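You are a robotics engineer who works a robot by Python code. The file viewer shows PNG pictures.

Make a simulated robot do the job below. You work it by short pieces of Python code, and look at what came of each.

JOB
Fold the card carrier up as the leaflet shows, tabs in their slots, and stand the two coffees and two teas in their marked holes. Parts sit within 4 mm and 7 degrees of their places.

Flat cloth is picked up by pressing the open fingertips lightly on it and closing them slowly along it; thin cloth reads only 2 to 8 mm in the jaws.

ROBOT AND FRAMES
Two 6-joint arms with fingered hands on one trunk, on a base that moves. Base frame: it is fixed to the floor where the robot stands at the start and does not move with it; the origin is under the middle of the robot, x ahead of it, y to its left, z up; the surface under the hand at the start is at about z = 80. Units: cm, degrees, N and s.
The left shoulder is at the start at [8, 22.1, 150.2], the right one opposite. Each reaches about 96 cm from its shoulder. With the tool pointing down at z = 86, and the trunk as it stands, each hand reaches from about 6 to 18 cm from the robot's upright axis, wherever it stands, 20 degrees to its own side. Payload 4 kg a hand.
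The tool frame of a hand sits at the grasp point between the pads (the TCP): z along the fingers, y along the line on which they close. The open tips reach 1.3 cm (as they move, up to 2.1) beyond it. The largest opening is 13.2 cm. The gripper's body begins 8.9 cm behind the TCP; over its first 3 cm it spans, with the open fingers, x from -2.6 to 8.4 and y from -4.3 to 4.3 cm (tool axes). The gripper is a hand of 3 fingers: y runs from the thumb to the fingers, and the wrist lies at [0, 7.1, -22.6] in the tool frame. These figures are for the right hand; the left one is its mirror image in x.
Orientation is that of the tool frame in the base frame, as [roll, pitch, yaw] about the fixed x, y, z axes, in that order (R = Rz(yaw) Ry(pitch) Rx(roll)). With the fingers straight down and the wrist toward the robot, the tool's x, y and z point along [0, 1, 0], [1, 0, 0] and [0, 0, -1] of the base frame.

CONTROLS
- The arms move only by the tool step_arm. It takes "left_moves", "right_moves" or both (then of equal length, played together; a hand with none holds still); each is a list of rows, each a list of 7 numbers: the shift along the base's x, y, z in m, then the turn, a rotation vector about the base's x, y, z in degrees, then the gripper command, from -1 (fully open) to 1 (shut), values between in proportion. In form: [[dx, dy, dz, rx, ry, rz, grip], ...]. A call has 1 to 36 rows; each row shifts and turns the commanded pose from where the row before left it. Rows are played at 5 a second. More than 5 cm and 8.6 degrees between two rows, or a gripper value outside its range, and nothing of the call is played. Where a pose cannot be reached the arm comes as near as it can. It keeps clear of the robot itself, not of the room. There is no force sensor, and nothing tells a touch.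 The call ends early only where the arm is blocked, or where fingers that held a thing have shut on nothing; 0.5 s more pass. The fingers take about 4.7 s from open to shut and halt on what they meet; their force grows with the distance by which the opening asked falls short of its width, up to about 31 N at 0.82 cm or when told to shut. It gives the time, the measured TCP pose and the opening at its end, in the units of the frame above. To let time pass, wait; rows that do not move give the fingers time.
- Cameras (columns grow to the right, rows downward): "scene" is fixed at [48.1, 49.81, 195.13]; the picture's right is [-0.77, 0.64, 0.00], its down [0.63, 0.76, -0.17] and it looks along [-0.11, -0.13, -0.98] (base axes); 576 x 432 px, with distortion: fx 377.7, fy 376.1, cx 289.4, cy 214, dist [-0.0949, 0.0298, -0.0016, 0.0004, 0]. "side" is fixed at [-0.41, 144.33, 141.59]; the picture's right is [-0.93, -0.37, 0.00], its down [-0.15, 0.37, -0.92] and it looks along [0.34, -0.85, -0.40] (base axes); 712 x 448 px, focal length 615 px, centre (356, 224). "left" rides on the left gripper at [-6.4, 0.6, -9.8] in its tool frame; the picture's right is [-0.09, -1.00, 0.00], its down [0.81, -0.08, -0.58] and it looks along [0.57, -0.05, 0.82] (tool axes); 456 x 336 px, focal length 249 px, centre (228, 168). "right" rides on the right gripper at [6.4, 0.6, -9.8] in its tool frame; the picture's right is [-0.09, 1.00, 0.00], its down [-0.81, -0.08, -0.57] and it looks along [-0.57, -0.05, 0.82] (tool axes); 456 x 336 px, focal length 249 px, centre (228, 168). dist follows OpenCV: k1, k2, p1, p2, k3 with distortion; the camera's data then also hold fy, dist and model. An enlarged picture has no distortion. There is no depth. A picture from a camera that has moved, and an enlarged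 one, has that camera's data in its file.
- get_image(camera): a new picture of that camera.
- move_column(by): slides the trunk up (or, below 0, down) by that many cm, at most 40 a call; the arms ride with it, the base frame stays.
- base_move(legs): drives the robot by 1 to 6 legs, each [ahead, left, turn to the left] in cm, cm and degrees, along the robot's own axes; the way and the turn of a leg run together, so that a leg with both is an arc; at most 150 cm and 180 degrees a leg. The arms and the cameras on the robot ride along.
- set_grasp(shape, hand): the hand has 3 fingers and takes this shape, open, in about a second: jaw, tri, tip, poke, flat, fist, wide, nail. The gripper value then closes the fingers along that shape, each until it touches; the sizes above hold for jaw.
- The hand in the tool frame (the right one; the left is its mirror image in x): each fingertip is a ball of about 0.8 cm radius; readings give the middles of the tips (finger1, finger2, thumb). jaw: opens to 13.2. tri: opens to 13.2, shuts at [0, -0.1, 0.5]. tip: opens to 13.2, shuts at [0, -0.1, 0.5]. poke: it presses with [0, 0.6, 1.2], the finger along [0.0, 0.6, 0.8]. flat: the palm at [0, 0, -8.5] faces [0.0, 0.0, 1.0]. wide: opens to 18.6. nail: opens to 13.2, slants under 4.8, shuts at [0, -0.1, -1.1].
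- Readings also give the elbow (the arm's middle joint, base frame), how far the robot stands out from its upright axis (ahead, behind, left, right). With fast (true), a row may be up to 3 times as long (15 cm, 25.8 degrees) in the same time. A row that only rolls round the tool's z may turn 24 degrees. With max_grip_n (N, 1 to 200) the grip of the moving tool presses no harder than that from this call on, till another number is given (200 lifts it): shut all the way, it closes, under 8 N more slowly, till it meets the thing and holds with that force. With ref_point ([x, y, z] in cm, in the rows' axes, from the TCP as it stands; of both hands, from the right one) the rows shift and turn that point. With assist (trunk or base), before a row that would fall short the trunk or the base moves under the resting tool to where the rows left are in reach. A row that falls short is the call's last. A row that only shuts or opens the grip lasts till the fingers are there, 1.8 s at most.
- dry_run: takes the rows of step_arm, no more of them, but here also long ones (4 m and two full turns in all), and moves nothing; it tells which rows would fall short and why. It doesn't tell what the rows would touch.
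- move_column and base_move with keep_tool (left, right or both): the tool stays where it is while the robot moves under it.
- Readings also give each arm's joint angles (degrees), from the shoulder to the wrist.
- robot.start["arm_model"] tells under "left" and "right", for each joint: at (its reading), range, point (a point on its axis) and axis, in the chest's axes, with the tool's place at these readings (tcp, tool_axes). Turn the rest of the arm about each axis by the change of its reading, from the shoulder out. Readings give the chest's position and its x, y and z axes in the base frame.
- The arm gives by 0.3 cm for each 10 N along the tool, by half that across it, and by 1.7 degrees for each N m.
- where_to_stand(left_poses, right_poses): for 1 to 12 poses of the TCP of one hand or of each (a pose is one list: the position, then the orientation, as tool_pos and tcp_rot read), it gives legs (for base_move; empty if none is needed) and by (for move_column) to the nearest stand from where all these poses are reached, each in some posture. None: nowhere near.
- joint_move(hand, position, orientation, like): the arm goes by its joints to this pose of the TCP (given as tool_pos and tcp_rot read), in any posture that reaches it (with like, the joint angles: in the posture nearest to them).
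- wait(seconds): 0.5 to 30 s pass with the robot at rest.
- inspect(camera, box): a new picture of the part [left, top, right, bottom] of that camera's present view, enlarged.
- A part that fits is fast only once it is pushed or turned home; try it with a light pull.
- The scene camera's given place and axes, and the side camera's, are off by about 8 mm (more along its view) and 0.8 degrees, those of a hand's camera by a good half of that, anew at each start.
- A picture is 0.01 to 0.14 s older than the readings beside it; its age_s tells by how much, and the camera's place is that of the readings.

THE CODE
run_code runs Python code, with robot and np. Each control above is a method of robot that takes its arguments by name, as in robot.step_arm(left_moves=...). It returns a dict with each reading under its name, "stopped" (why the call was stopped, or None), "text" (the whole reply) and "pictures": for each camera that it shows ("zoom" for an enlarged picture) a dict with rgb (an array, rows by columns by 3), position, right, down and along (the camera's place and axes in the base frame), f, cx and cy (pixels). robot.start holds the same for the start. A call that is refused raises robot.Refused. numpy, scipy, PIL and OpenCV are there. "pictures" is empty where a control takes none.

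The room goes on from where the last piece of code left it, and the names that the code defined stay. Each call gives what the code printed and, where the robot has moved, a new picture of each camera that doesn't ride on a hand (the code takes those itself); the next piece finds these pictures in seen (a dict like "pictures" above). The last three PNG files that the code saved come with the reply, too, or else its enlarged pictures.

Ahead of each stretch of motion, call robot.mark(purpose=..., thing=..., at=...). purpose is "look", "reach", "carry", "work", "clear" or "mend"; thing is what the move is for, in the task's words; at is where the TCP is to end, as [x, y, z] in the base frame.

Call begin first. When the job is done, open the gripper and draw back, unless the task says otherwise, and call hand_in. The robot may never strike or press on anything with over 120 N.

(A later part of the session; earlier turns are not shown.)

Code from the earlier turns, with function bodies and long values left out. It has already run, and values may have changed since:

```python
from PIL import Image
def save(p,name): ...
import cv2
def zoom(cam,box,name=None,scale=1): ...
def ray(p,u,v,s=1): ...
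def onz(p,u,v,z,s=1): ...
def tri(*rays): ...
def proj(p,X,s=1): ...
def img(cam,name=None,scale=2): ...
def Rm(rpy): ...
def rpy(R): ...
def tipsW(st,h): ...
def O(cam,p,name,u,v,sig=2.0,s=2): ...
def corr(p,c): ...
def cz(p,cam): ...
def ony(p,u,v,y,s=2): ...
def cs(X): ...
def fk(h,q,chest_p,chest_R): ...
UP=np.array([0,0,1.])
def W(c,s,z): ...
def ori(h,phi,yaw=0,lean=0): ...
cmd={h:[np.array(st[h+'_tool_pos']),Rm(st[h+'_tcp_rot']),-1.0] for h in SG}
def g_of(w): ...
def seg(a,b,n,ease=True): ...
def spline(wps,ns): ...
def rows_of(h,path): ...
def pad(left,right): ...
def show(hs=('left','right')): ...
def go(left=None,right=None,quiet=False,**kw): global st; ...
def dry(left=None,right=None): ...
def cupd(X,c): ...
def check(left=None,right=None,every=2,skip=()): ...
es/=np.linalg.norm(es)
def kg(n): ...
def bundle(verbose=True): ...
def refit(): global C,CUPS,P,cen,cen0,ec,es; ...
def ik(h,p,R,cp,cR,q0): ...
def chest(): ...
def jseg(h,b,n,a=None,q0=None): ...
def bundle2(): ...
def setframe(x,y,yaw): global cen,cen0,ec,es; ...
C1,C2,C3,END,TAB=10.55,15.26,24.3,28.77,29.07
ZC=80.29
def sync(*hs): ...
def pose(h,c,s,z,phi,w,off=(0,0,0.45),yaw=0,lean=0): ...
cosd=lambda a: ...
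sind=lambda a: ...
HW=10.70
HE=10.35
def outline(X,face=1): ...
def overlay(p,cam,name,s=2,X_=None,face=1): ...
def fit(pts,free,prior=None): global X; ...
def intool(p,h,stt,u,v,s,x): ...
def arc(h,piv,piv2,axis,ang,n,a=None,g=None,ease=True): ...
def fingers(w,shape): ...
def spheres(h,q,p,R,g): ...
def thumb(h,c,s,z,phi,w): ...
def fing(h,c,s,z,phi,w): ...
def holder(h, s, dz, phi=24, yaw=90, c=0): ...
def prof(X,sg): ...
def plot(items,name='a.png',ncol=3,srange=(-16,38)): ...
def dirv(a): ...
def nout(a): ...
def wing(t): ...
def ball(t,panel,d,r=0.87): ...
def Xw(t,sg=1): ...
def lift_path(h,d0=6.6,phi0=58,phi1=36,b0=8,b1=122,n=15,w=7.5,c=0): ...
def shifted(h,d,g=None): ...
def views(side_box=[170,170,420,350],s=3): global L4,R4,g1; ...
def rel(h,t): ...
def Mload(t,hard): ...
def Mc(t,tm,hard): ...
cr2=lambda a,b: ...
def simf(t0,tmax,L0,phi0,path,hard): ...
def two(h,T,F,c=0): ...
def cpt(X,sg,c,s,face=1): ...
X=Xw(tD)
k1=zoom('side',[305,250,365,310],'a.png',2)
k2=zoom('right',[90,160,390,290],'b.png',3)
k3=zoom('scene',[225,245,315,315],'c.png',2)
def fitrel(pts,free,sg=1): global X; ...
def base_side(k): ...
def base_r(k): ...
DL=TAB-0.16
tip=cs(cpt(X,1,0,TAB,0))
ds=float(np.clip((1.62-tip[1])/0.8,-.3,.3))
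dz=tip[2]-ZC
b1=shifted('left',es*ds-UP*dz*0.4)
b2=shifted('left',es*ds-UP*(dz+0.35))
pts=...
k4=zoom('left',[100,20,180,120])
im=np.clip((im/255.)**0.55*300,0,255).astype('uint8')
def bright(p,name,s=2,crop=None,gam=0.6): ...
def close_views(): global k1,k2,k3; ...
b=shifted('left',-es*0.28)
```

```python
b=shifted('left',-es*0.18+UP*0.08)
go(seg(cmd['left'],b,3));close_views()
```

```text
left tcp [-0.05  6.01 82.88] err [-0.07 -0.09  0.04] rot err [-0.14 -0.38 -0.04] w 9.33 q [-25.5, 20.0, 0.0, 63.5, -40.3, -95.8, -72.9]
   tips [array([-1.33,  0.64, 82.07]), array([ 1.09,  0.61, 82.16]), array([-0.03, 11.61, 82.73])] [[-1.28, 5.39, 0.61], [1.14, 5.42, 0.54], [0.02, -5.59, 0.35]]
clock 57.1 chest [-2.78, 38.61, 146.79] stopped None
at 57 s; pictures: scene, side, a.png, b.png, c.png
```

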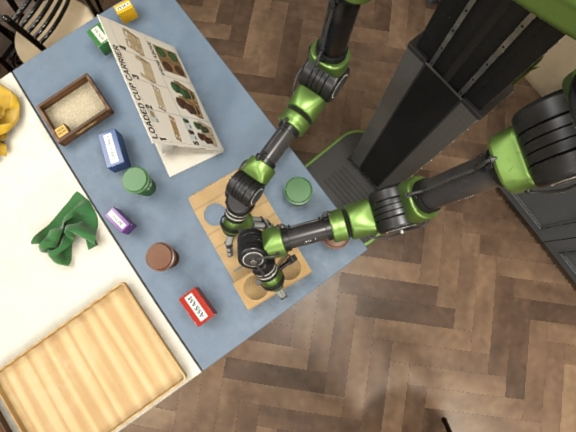

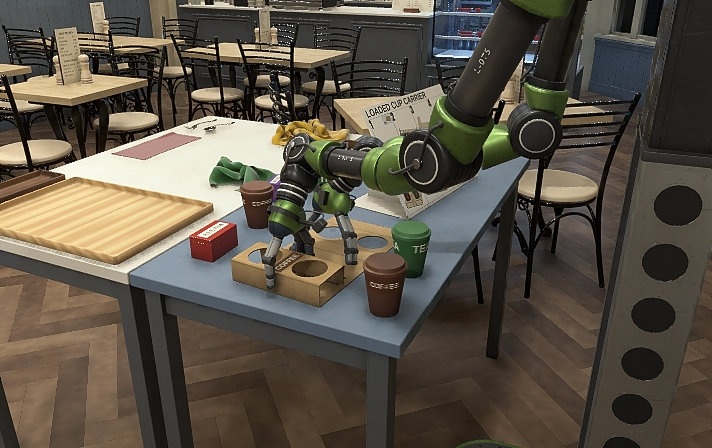

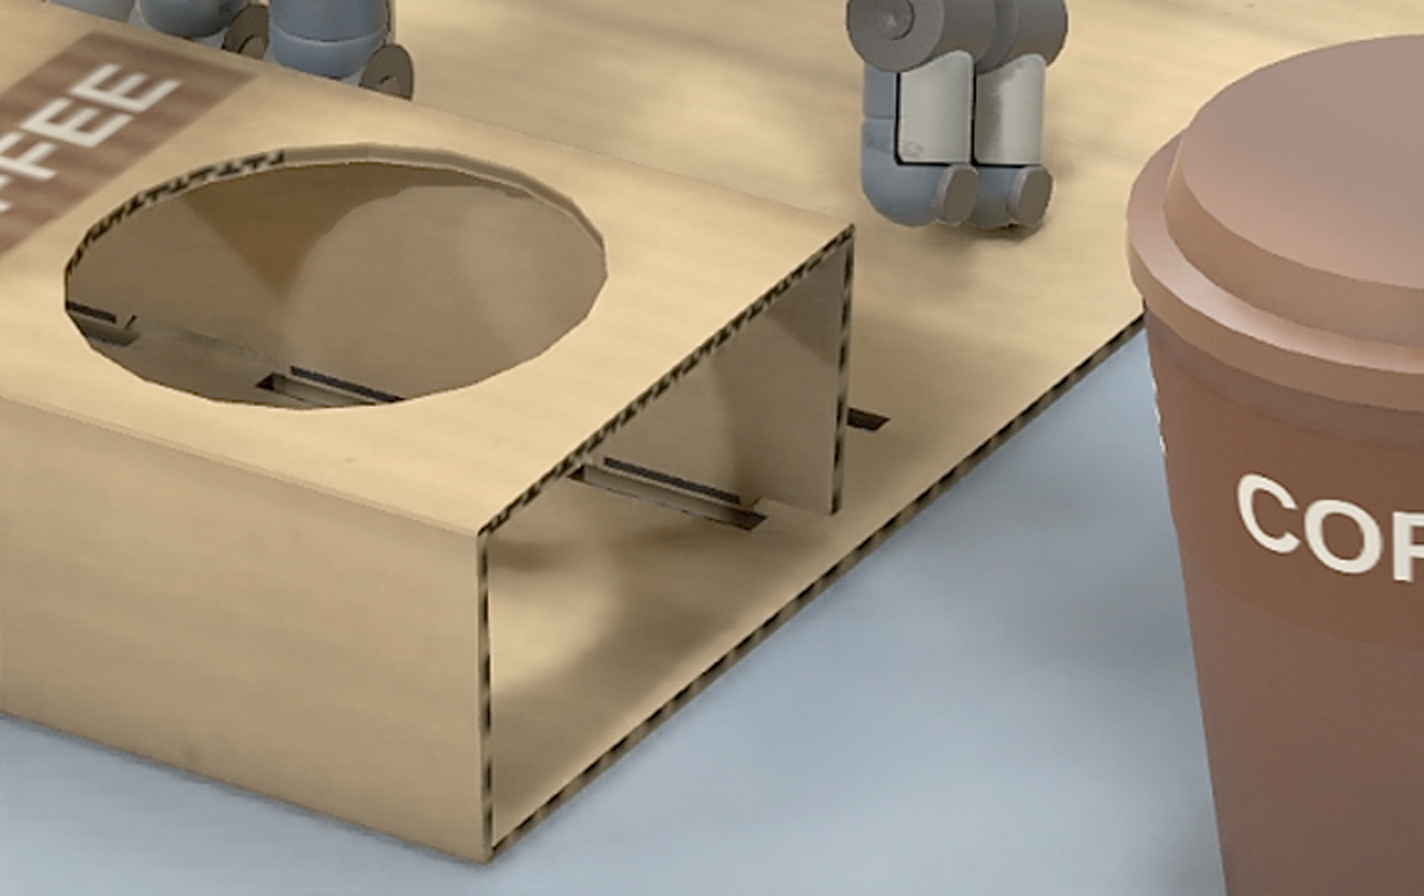

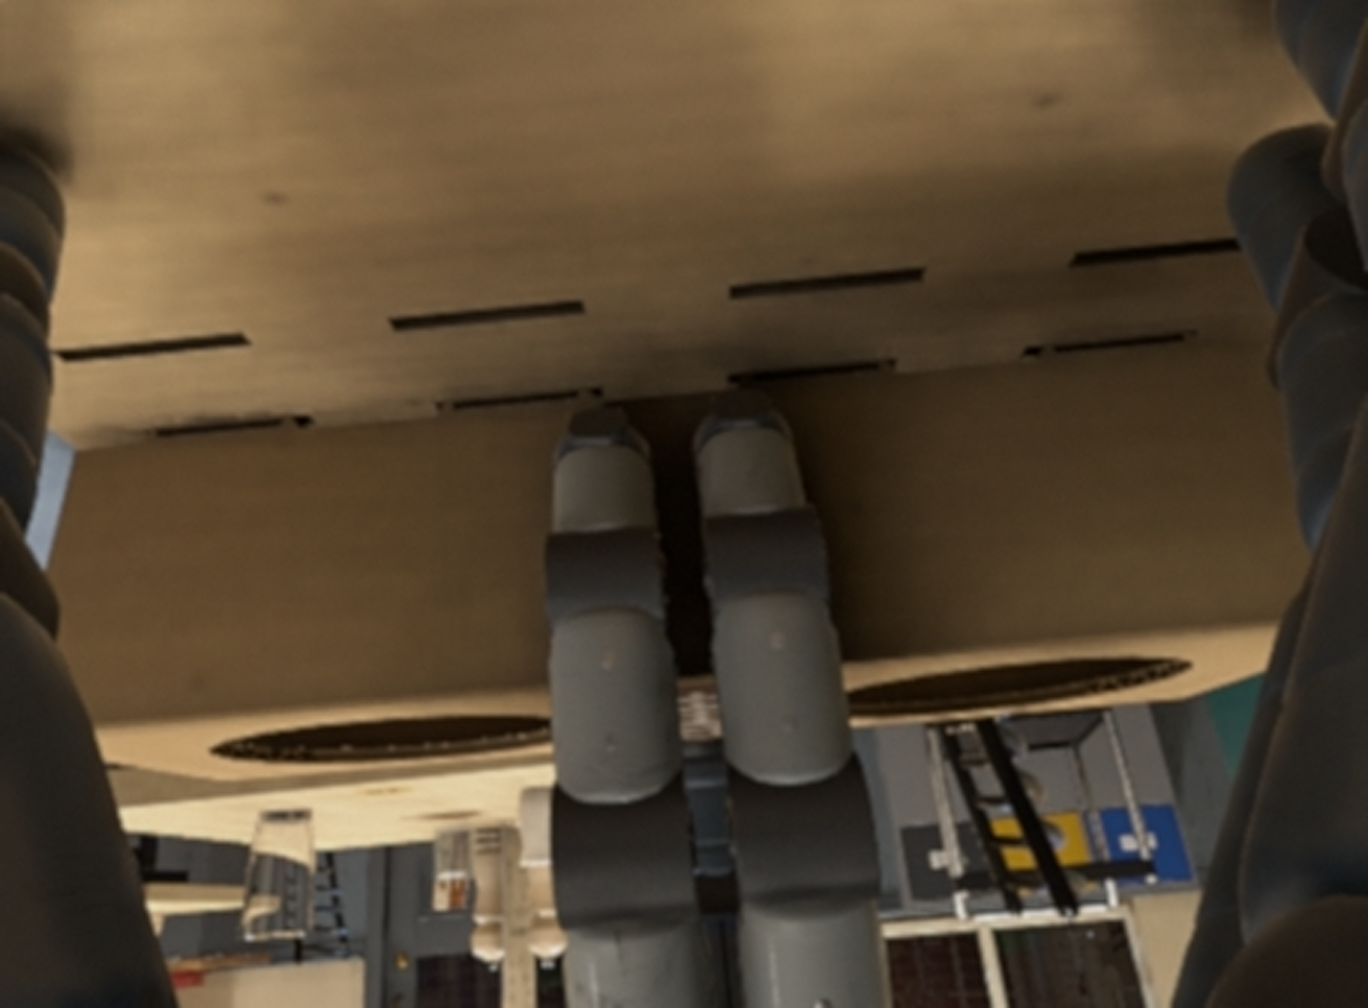

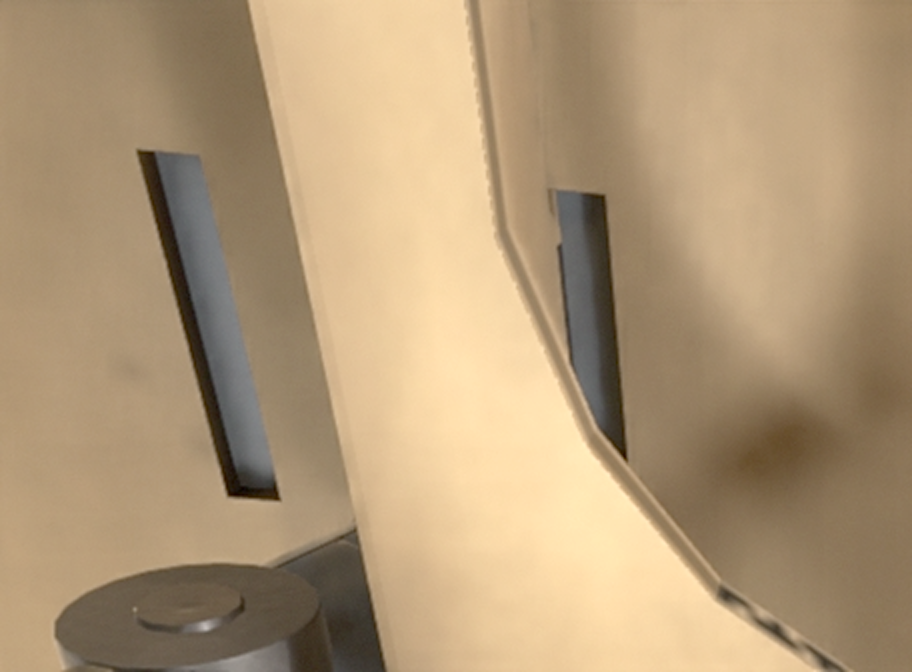

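```python
b=shifted('left',es*0.13-UP*0.3)
go(seg(cmd['left'],b,3));close_views()
```

```text
left tcp [-0.1   6.14 82.59] err [-0.11 -0.08  0.05] rot err [-0.14 -0.38 -0.04] w 9.11 q [-25.3, 20.1, 0.0, 63.0, -40.3, -95.4, -72.7]
   tips [array([-1.32,  0.65, 81.98]), array([ 1.12,  0.64, 81.97]), array([-0.09, 11.68, 82.41])] [[-1.23, 5.51, 0.41], [1.21, 5.52, 0.44], [0.0, -5.53, 0.37]]
clock 58.2 chest [-2.82, 38.58, 146.8] stopped None
at 58 s; pictures: scene, side, a.png, b.png, c.png
```

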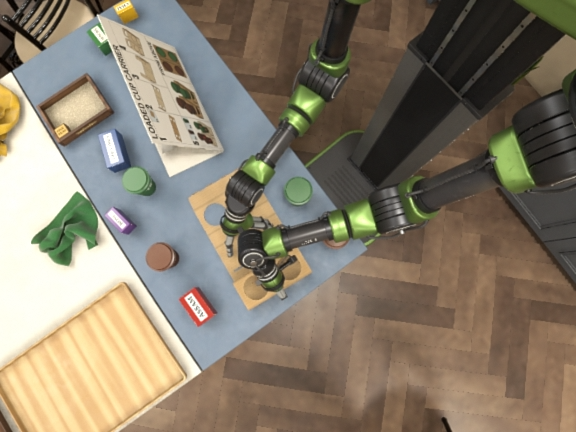

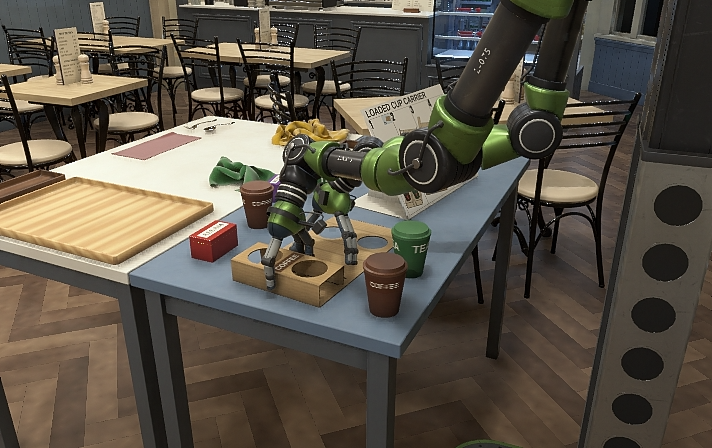

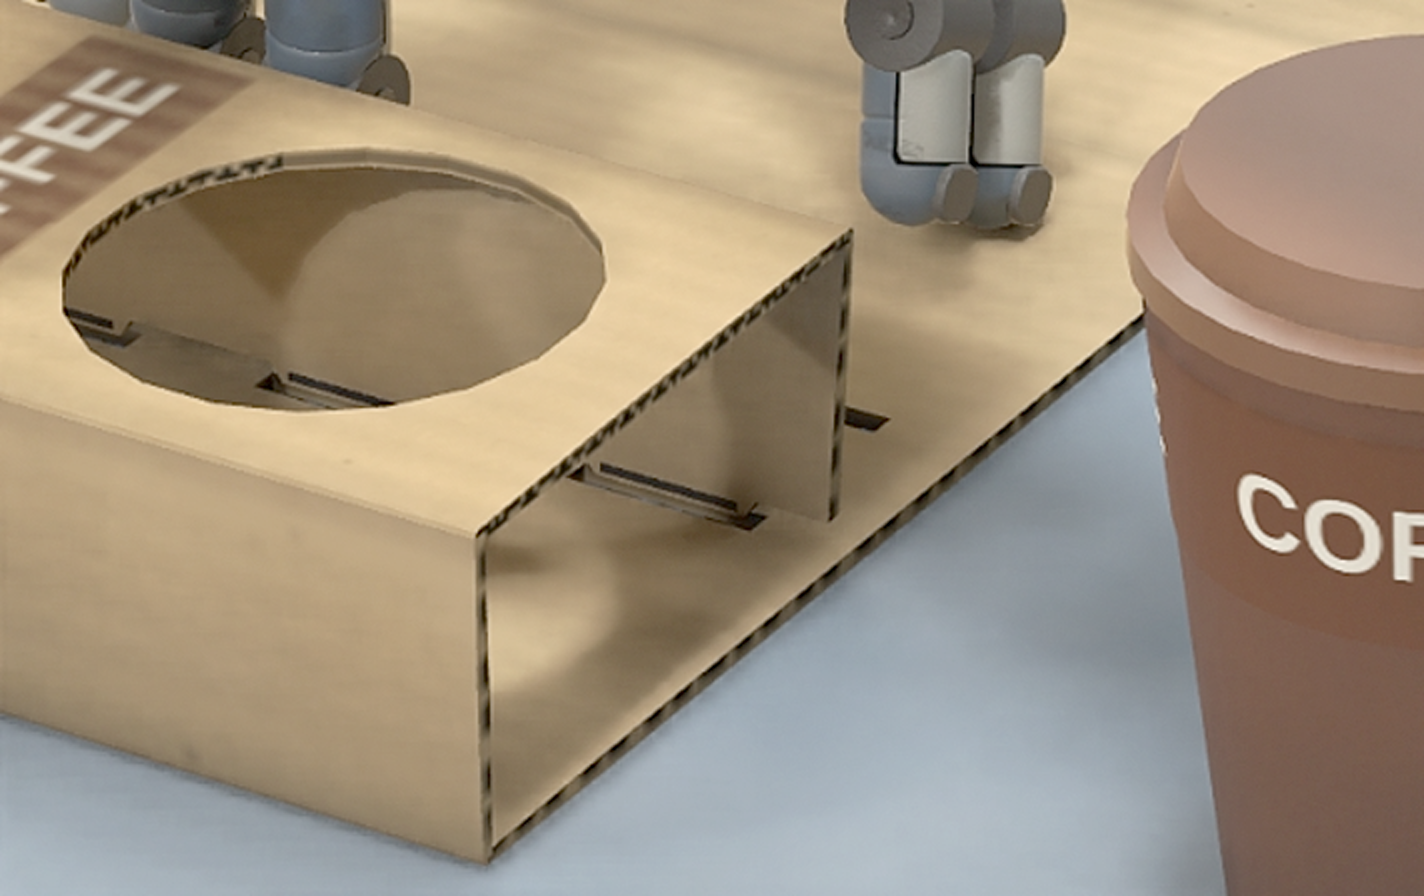

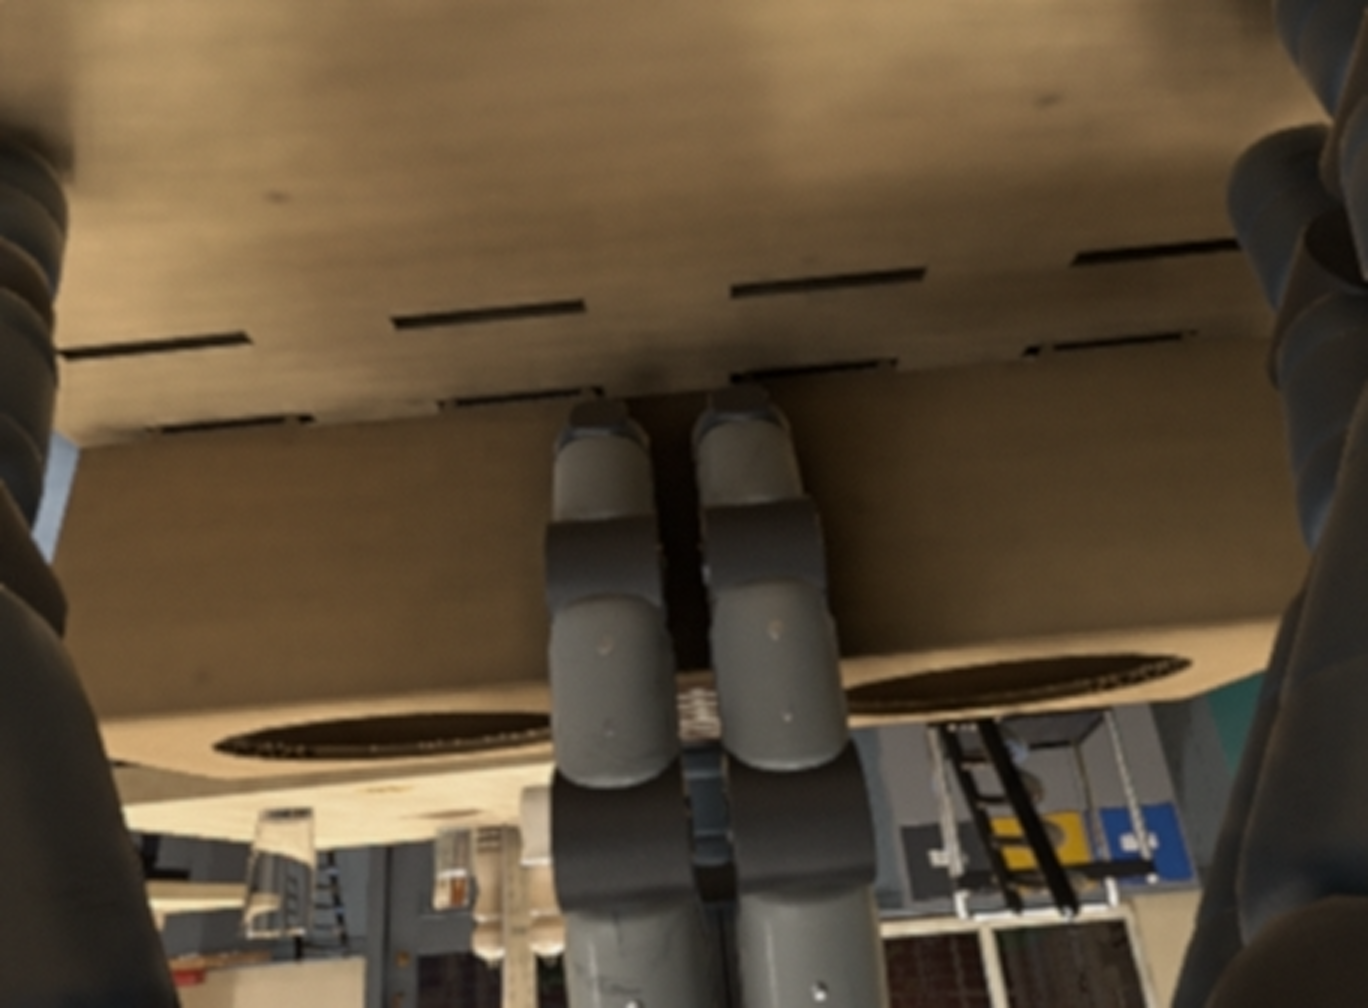

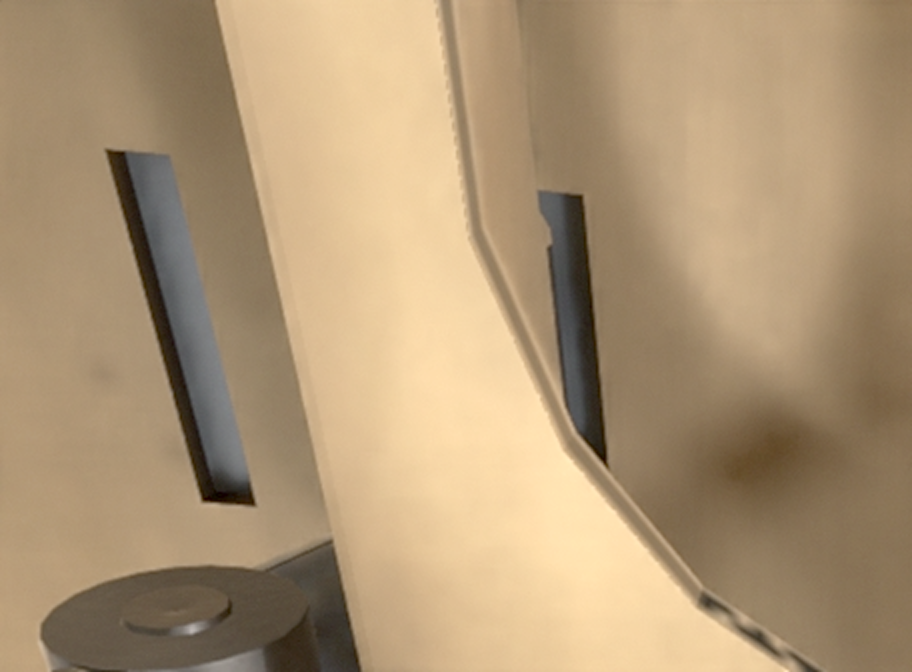

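```python
b=shifted('left',es*0.15-UP*0.15)
go(seg(cmd['left'],b,3));close_views()
```

```text
left tcp [ 0.01  6.37 82.29] err [ 0.01 -0.01 -0.1 ] rot err [-0.02 -0.3  -0.04] w 9.18 q [-25.2, 20.2, 0.0, 62.6, -40.3, -95.0, -72.7]
   tips [array([-1.14,  0.97, 81.55]), array([ 1.23,  0.94, 81.55]), array([ 0.06, 11.74, 82.11])] [[-1.15, 5.43, 0.54], [1.22, 5.45, 0.55], [0.05, -5.36, 0.38]]
clock 59.4 chest [-2.8, 38.59, 146.79] stopped None
at 59 s; pictures: scene, side, a.png, b.png, c.png
```

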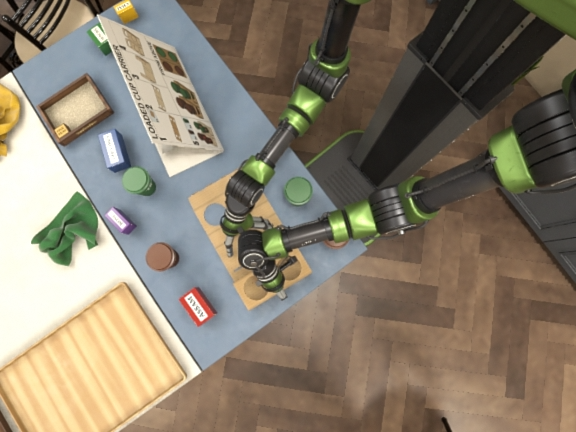

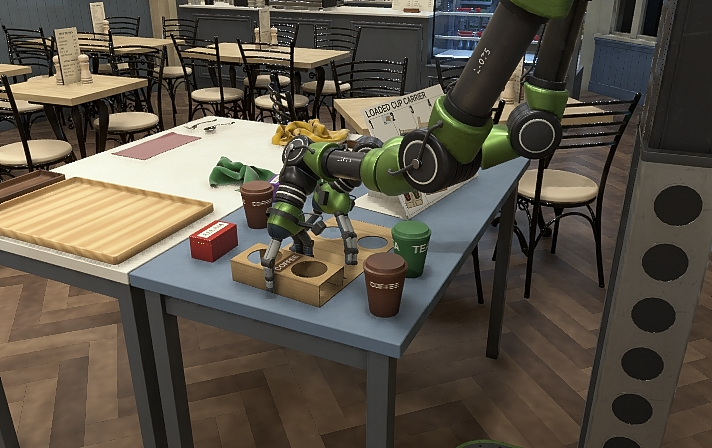

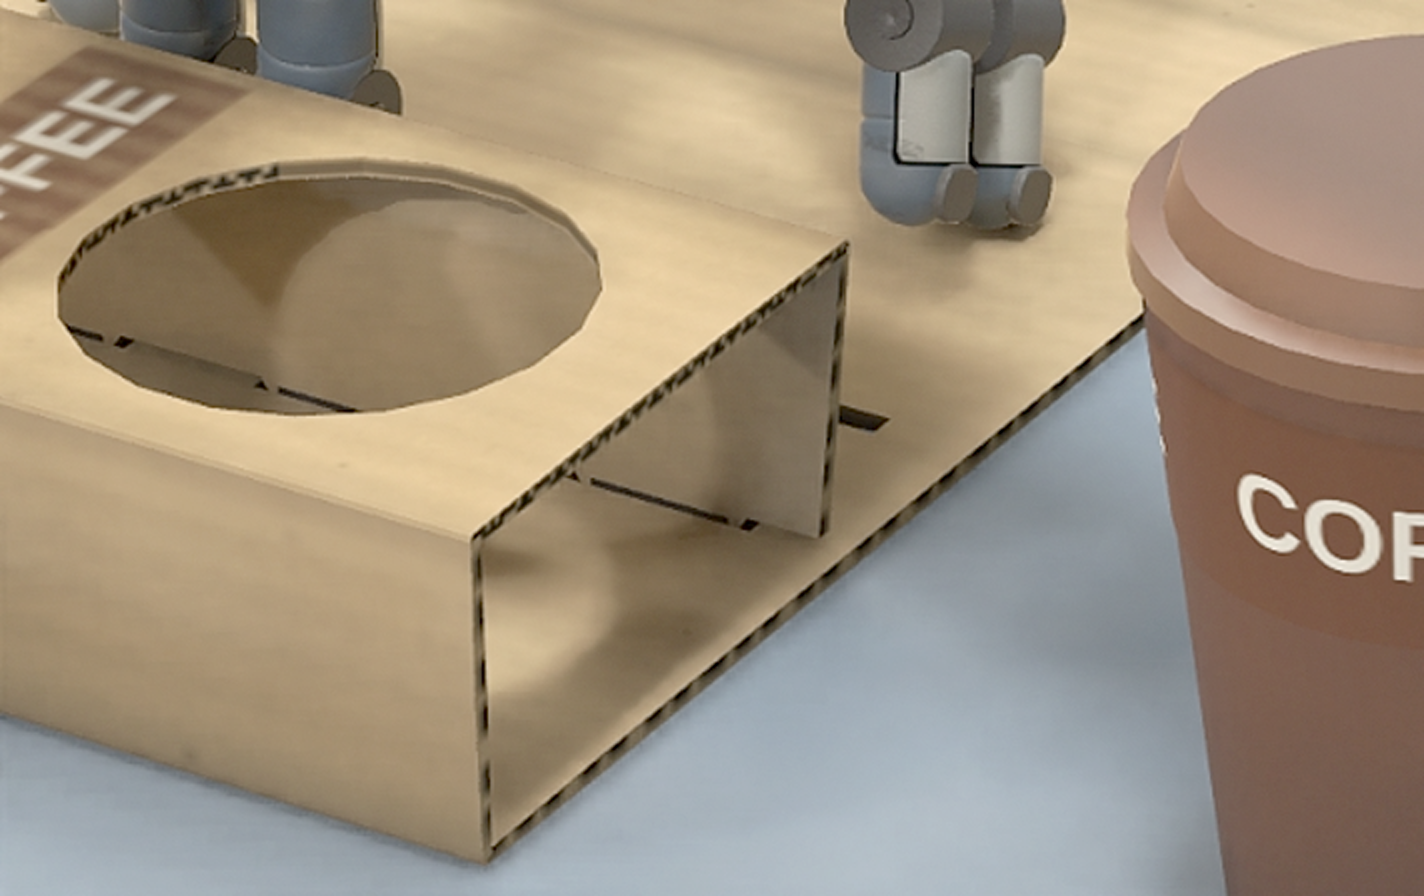

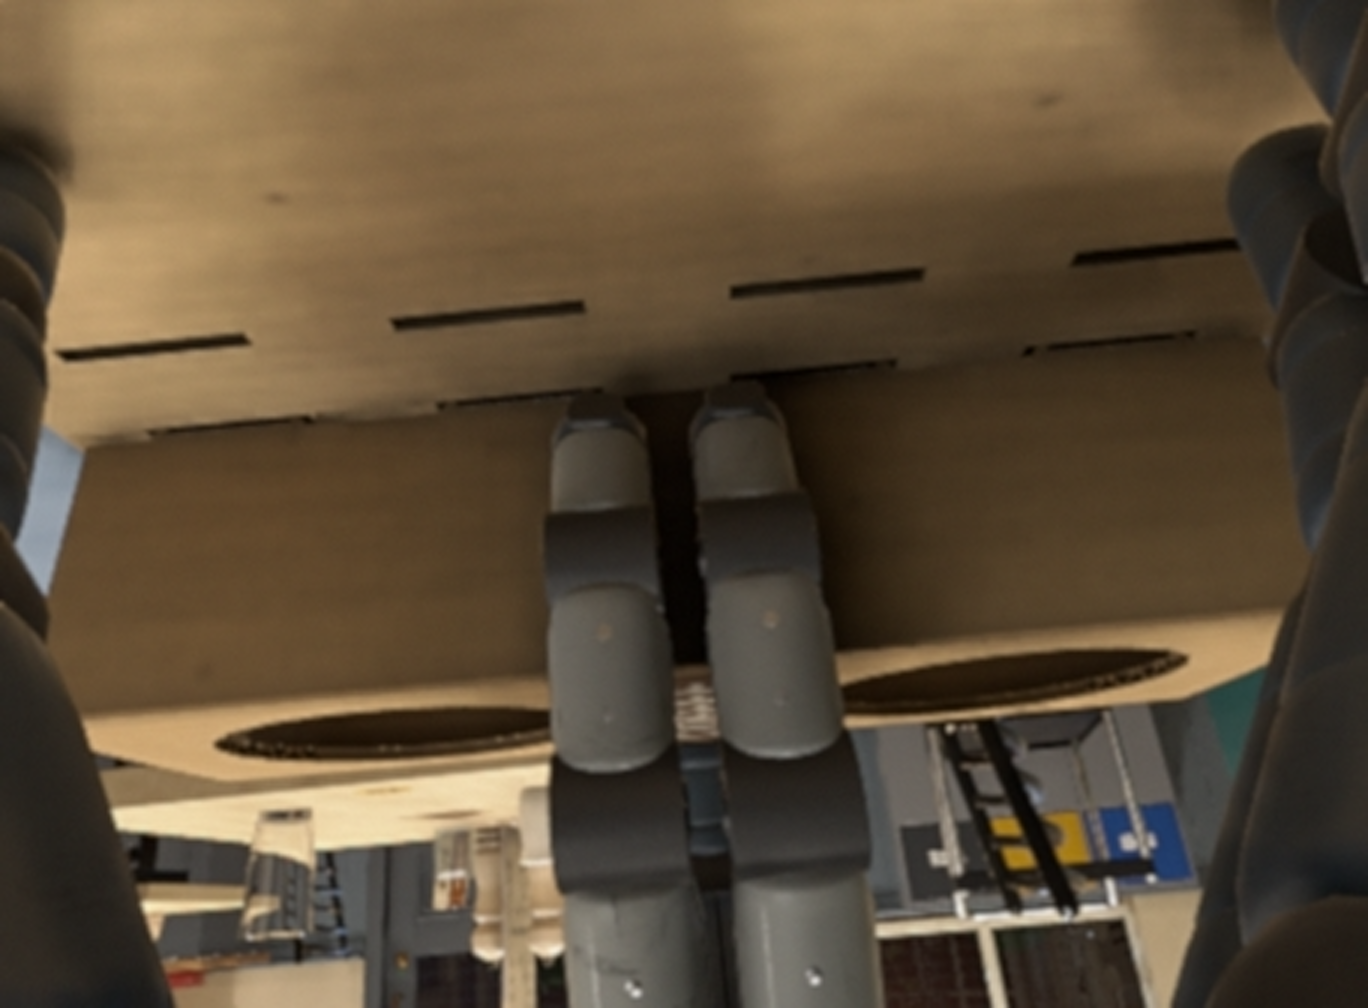

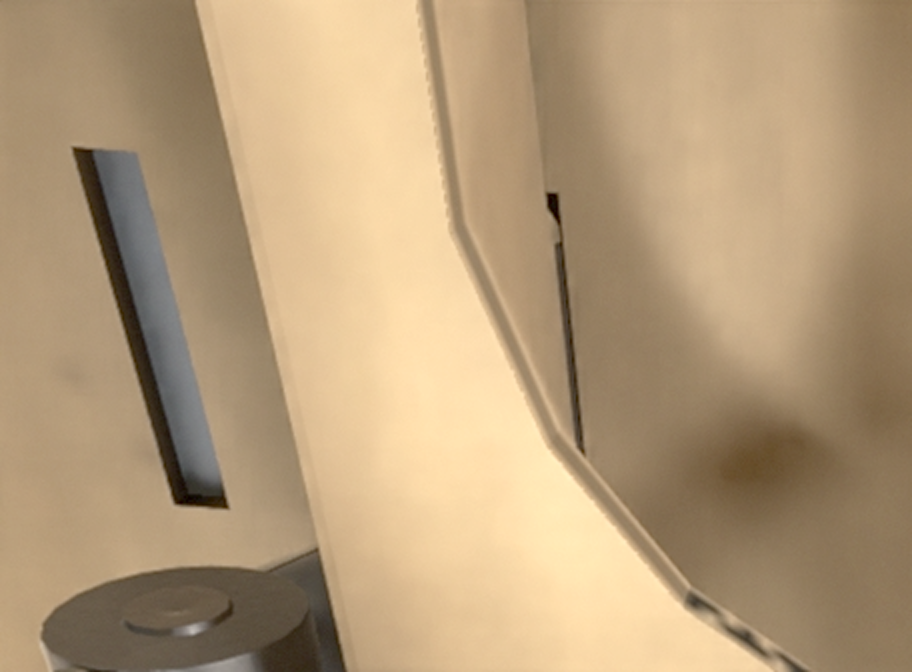

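```python
pts=base_side(k1)+[(a,b_,c_,(uv[0],uv[1]-1),m) for a,b_,c_,uv,m in base_r(k2)]+[(k1,'side',2,(824,535),(1,-HE,END,0)),(k1,'side',2,(845,247),(1,-HW,C3,0)),(k1,'side',2,(478,540),(1,-HW,C2,0)),(k2,'right',3,(85,448),(1,HE,END,-1))]
fitrel(pts,[3,4,5])
def tipped(h,c,s,z,phi,yaw,lean,which,g=-1.):
    R=ori(h,phi,yaw,lean);return [W(c,s,z)-R@np.array(which),R,g]
# open right hand, press with the two fingers only / with the thumb only
for nm,args in {'thumb':(-8.6,2.2,85.9,24,90,-18,(0,-7.5,.45)),'thumb2':(-8.6,2.2,85.9,24,70,-12,(0,-7.5,.45)),'shut':(-8.6,2.2,85.9,24,80,5,(0,-.9,.4),g_of(1.5))}.items():
    b=tipped('right',*args);print(nm,[cs(b[0]+b[1]@np.array(t)) for t in([1.2,7.4,.5],[-1.2,7.4,.5],[0,-7.5,.45])]);check(None,[b]*3)
for phi in (30,40,50):
    b=holder('right',-2.2,4.8,phi=phi);print('wide',phi,[cs(b[0]+b[1]@np.array(t)) for t in([1.2,7.4,.5],[-1.2,7.4,.5],[0,-7.5,.45])]);check(None,[b]*3)
```

```text
X [50.85 40.74 -8.96 88.16 91.43 90.83  0.    0.    0.  ] off [-0.03 -0.07  0.05 -0.02 -0.09 -0.1 ] res [0.03 0.02 0.03 0.06 0.01 0.02 0.02 0.01 0.02 0.01 0.01 0.02 0.05 0.01]
c2 [ 0.   10.7  84.89] c3 [ 0.    1.66 84.95] tab tip [ 0.    1.7  80.18]
thumb [array([-22.79,  -0.75,  89.57]), array([-22.79,   1.44,  90.55]), array([-8.6,  2.2, 85.9])]
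{'left ik': (-0.0, 2), 'left leaflet': (31.0, (2, 'wrist')), 'left cups': (9.2, (0, 'cam', 'cofNear')), 'right ik': (-0.0, 2), 'right leaflet': (28.8, (0, 'cam')), 'right cups': (-0.8, (2, 'dist', 'cofNear')), 'arms': (0.7, (0, 'fore', 'neck'))}
{'left': array([-25.,  21.,   0.,  62., -40., -95., -73.]), 'right': array([ -32.,   -6.,    0.,  104.,    2.,  -66., -135.])}
thumb2 [array([-22.71,   4.63,  90.21]), array([-21.9 ,   6.76,  90.97]), array([-8.6,  2.2, 85.9])]
{'left ik': (-0.0, 2), 'left leaflet': (31.0, (2, 'wrist')), 'left cups': (9.2, (0, 'cam', 'cofNear')), 'right ik': (-0.0, 2), 'right leaflet': (33.1, (2, 'cam')), 'right cups': (-1.2, (0, 'dist', 'cofNear')), 'arms': (-1.6, (2, 'fore', 'neck'))}
{'left': array([-25.,  21.,   0.,  62., -40., -95., -73.]), 'right': array([ -40.,   -2.,    0.,  102.,  -13.,  -76., -107.])}
shut [array([-16.94,   2.77,  85.25]), array([-16.53,   4.92,  86.24]), array([-2.12,  0.94, 85.91])]
{'left ik': (-0.0, 2), 'left leaflet': (31.0, (2, 'wrist')), 'left cups': (9.2, (0, 'cam', 'cofNear')), 'right ik': (-0.0, 2), 'right leaflet': (29.5, (2, 'cam')), 'right cups': (2.8, (0, 'cam', 'teaNear')), 'arms': (0.4, (0, 'fore', 'wrist'))}
{'left': array([-25.,  21.,   0.,  62., -40., -95., -73.]), 'right': array([ -39.,   -6.,    0.,   98.,  -29.,  -55., -103.])}
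wide 30 [array([-7.44,  1.52, 85.9 ]), array([-7.44,  3.6 , 87.1 ]), array([ 7.44,  2.91, 85.89])]
{'left ik': (-0.0, 2), 'left leaflet': (31.0, (2, 'wrist')), 'left cups': (9.2, (0, 'cam', 'cofNear')), 'right ik': (-0.0, 2), 'right leaflet': (25.2, (0, 'wrist')), 'right cups': (9.4, (0, 'dist', 'cofNear')), 'arms': (-2.8, (0, 'wrist', 'neck'))}
{'left': array([-25.,  21.,   0.,  62., -40., -95., -73.]), 'right': array([ -23.,    6.,    0.,   85.,    1.,  -45., -138.])}
wide 40 [array([-7.43,  1.42, 85.91]), array([-7.43,  3.26, 87.45]), array([ 7.43,  3.  , 85.89])]
{'left ik': (-0.0, 2), 'left leaflet': (31.0, (2, 'wrist')), 'left cups': (9.2, (0, 'cam', 'cofNear')), 'right ik': (-0.0, 2), 'right leaflet': (21.4, (0, 'wrist')), 'right cups': (9.5, (2, 'dist', 'cofNear')), 'arms': (0.0, (0, 'wrist', 'neck'))}
{'left': array([-25.,  21.,   0.,  62., -40., -95., -73.]), 'right': array([ -19.,    4.,    0.,   83.,   18.,  -38., -148.])}
wide 50 [array([-7.41,  1.26, 85.91]), array([-7.41,  2.8 , 87.75]), array([ 7.41,  3.16, 85.89])]
{'left ik': (-0.0, 2), 'left leaflet': (31.0, (2, 'wrist')), 'left cups': (9.2, (0, 'cam', 'cofNear')), 'right ik': (-0.0, 2), 'right leaflet': (18.0, (0, 'wrist')), 'right cups': (9.6, (2, 'dist', 'cofNear')), 'arms': (2.8, (0, 'wrist', 'body'))}
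{'left': array([-25.,  21.,   0.,  62., -40., -95., -73.]), 'right': array([ -14.,    4.,    0.,   79.,   40.,  -35., -164.])}
at 59 s; pictures: none, as the robot has not moved
```

```python
a=shifted('left',-es*0.05,g_of(8.7));b=shifted('left',-es*0.05-UP*0.3,g_of(8.7))
robot.mark(purpose='work',thing='press the left tabs home',at=[float(x) for x in b[0]])
go([a,a]+seg(a,b,3),max_grip_n=6);close_views()
```

```text
left tcp [-0.02  6.22 82.34] err [-0.03 -0.11  0.25] rot err [-0.04 -0.4   0.06] w 8.84 q [-25.2, 20.3, 0.0, 62.2, -40.3, -94.8, -72.4]
   tips [array([-1.15,  0.81, 81.59]), array([ 1.22,  0.79, 81.6 ]), array([-0.05, 11.43, 82.17])] [[-1.15, 5.43, 0.54], [1.22, 5.45, 0.55], [-0.03, -5.21, 0.36]]
clock 61.1 chest [-2.74, 38.51, 146.77] stopped None
at 61 s; pictures: scene, side, a.png, b.png, c.png
```

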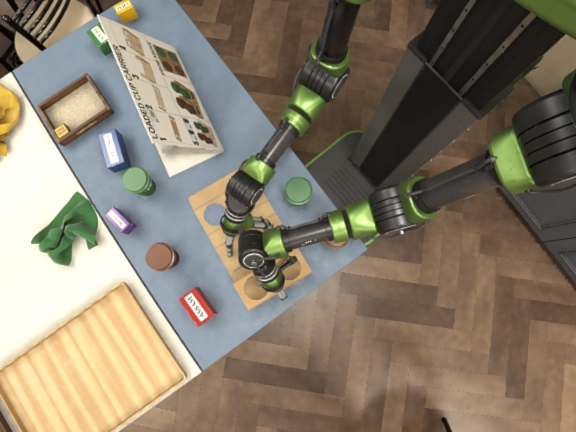

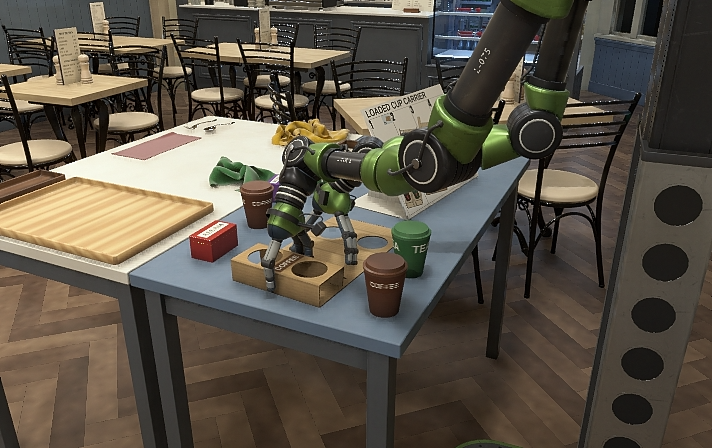

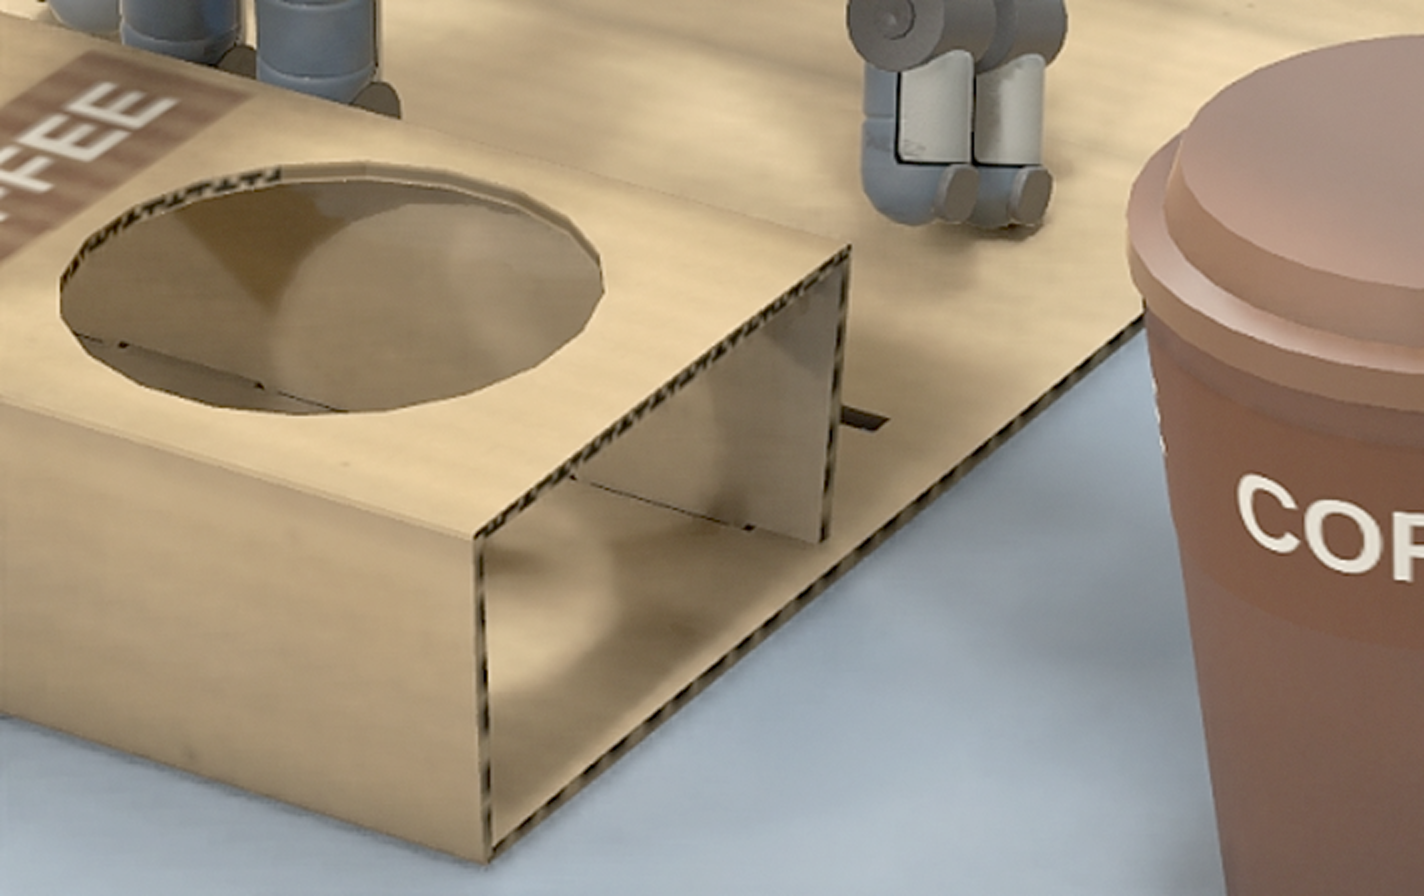

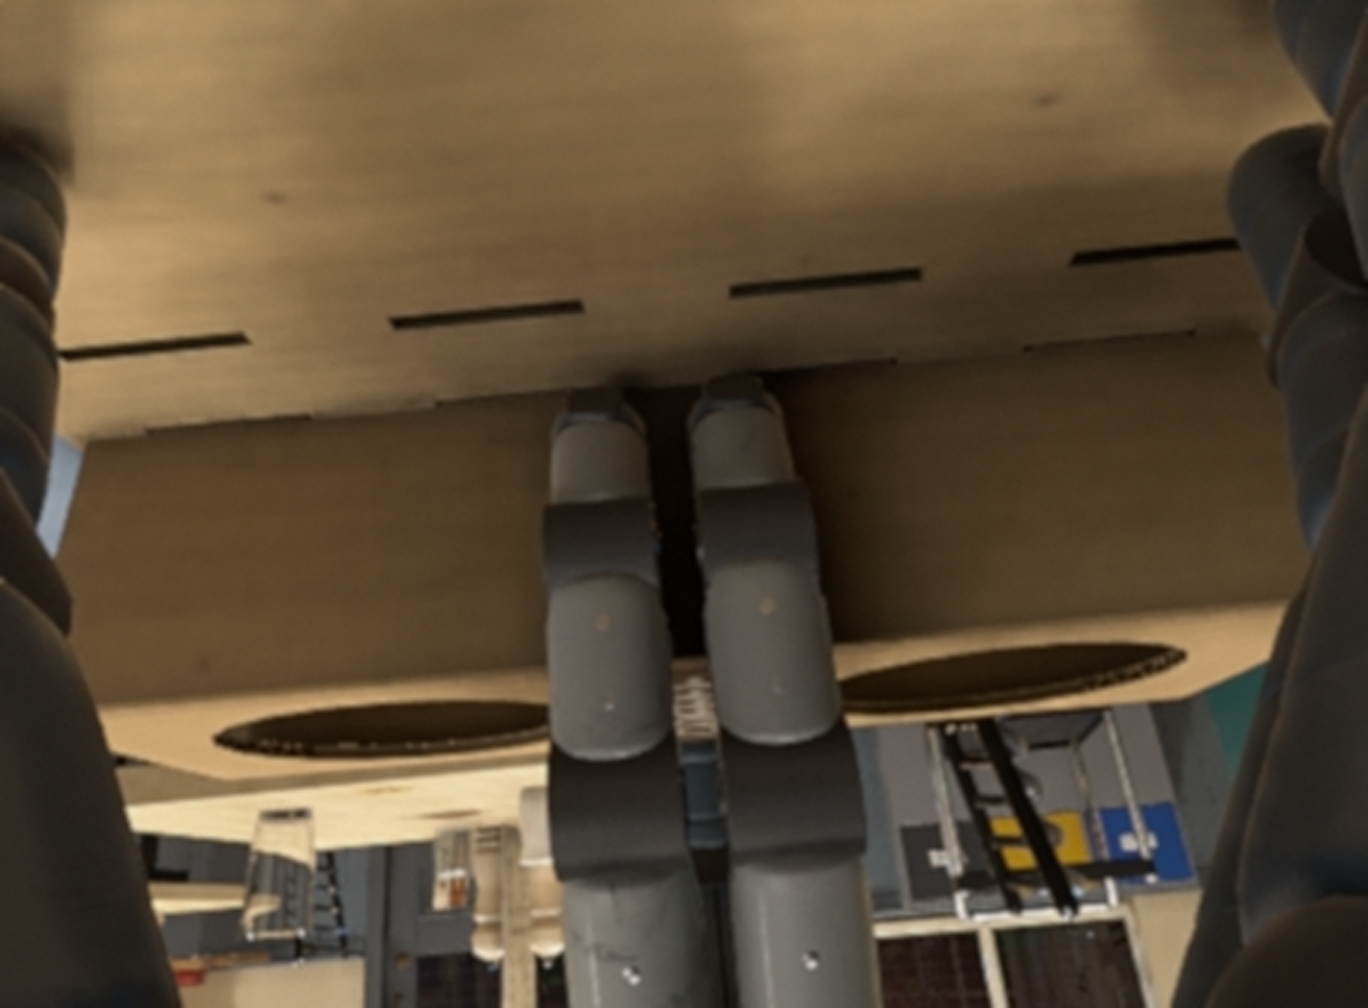

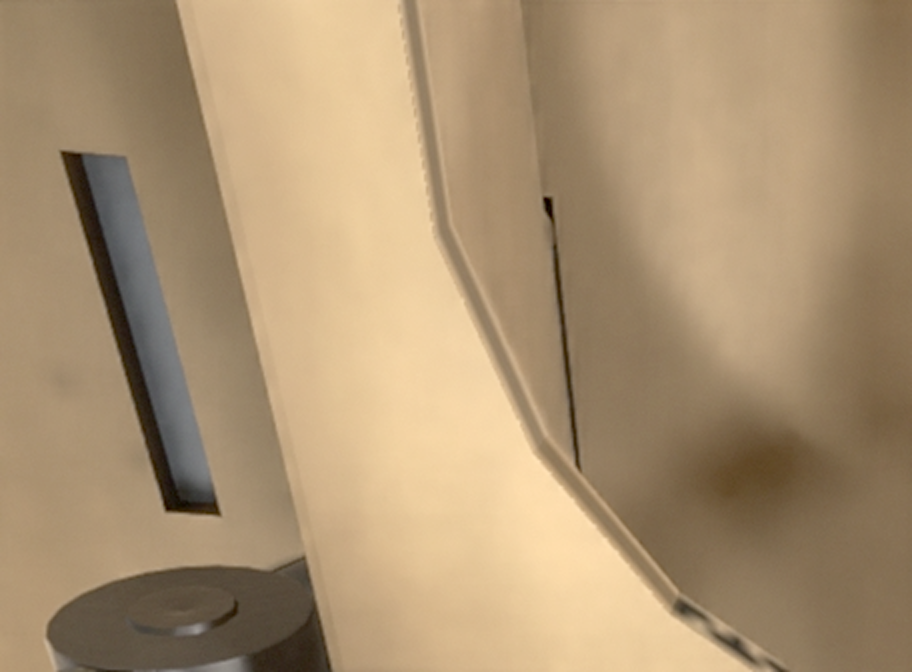

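```python
b=shifted('left',UP*0.42)
robot.mark(purpose='work',thing='try the left tabs with a light pull',at=[float(x) for x in b[0]])
go(seg(cmd['left'],b,3));close_views()
```

```text
left tcp [-0.    6.4  82.41] err [ 0.01  0.07 -0.1 ] rot err [-0.02 -0.3   0.06] w 8.86 q [-25.2, 20.1, 0.0, 62.8, -40.4, -95.1, -72.7]
   tips [array([-1.14,  0.99, 81.67]), array([ 1.23,  0.97, 81.67]), array([-0.04, 11.62, 82.24])] [[-1.15, 5.43, 0.54], [1.22, 5.45, 0.55], [-0.03, -5.21, 0.36]]
clock 62.4 chest [-2.65, 38.32, 146.73] stopped None
at 62 s; pictures: scene, side, a.png, b.png, c.png
```

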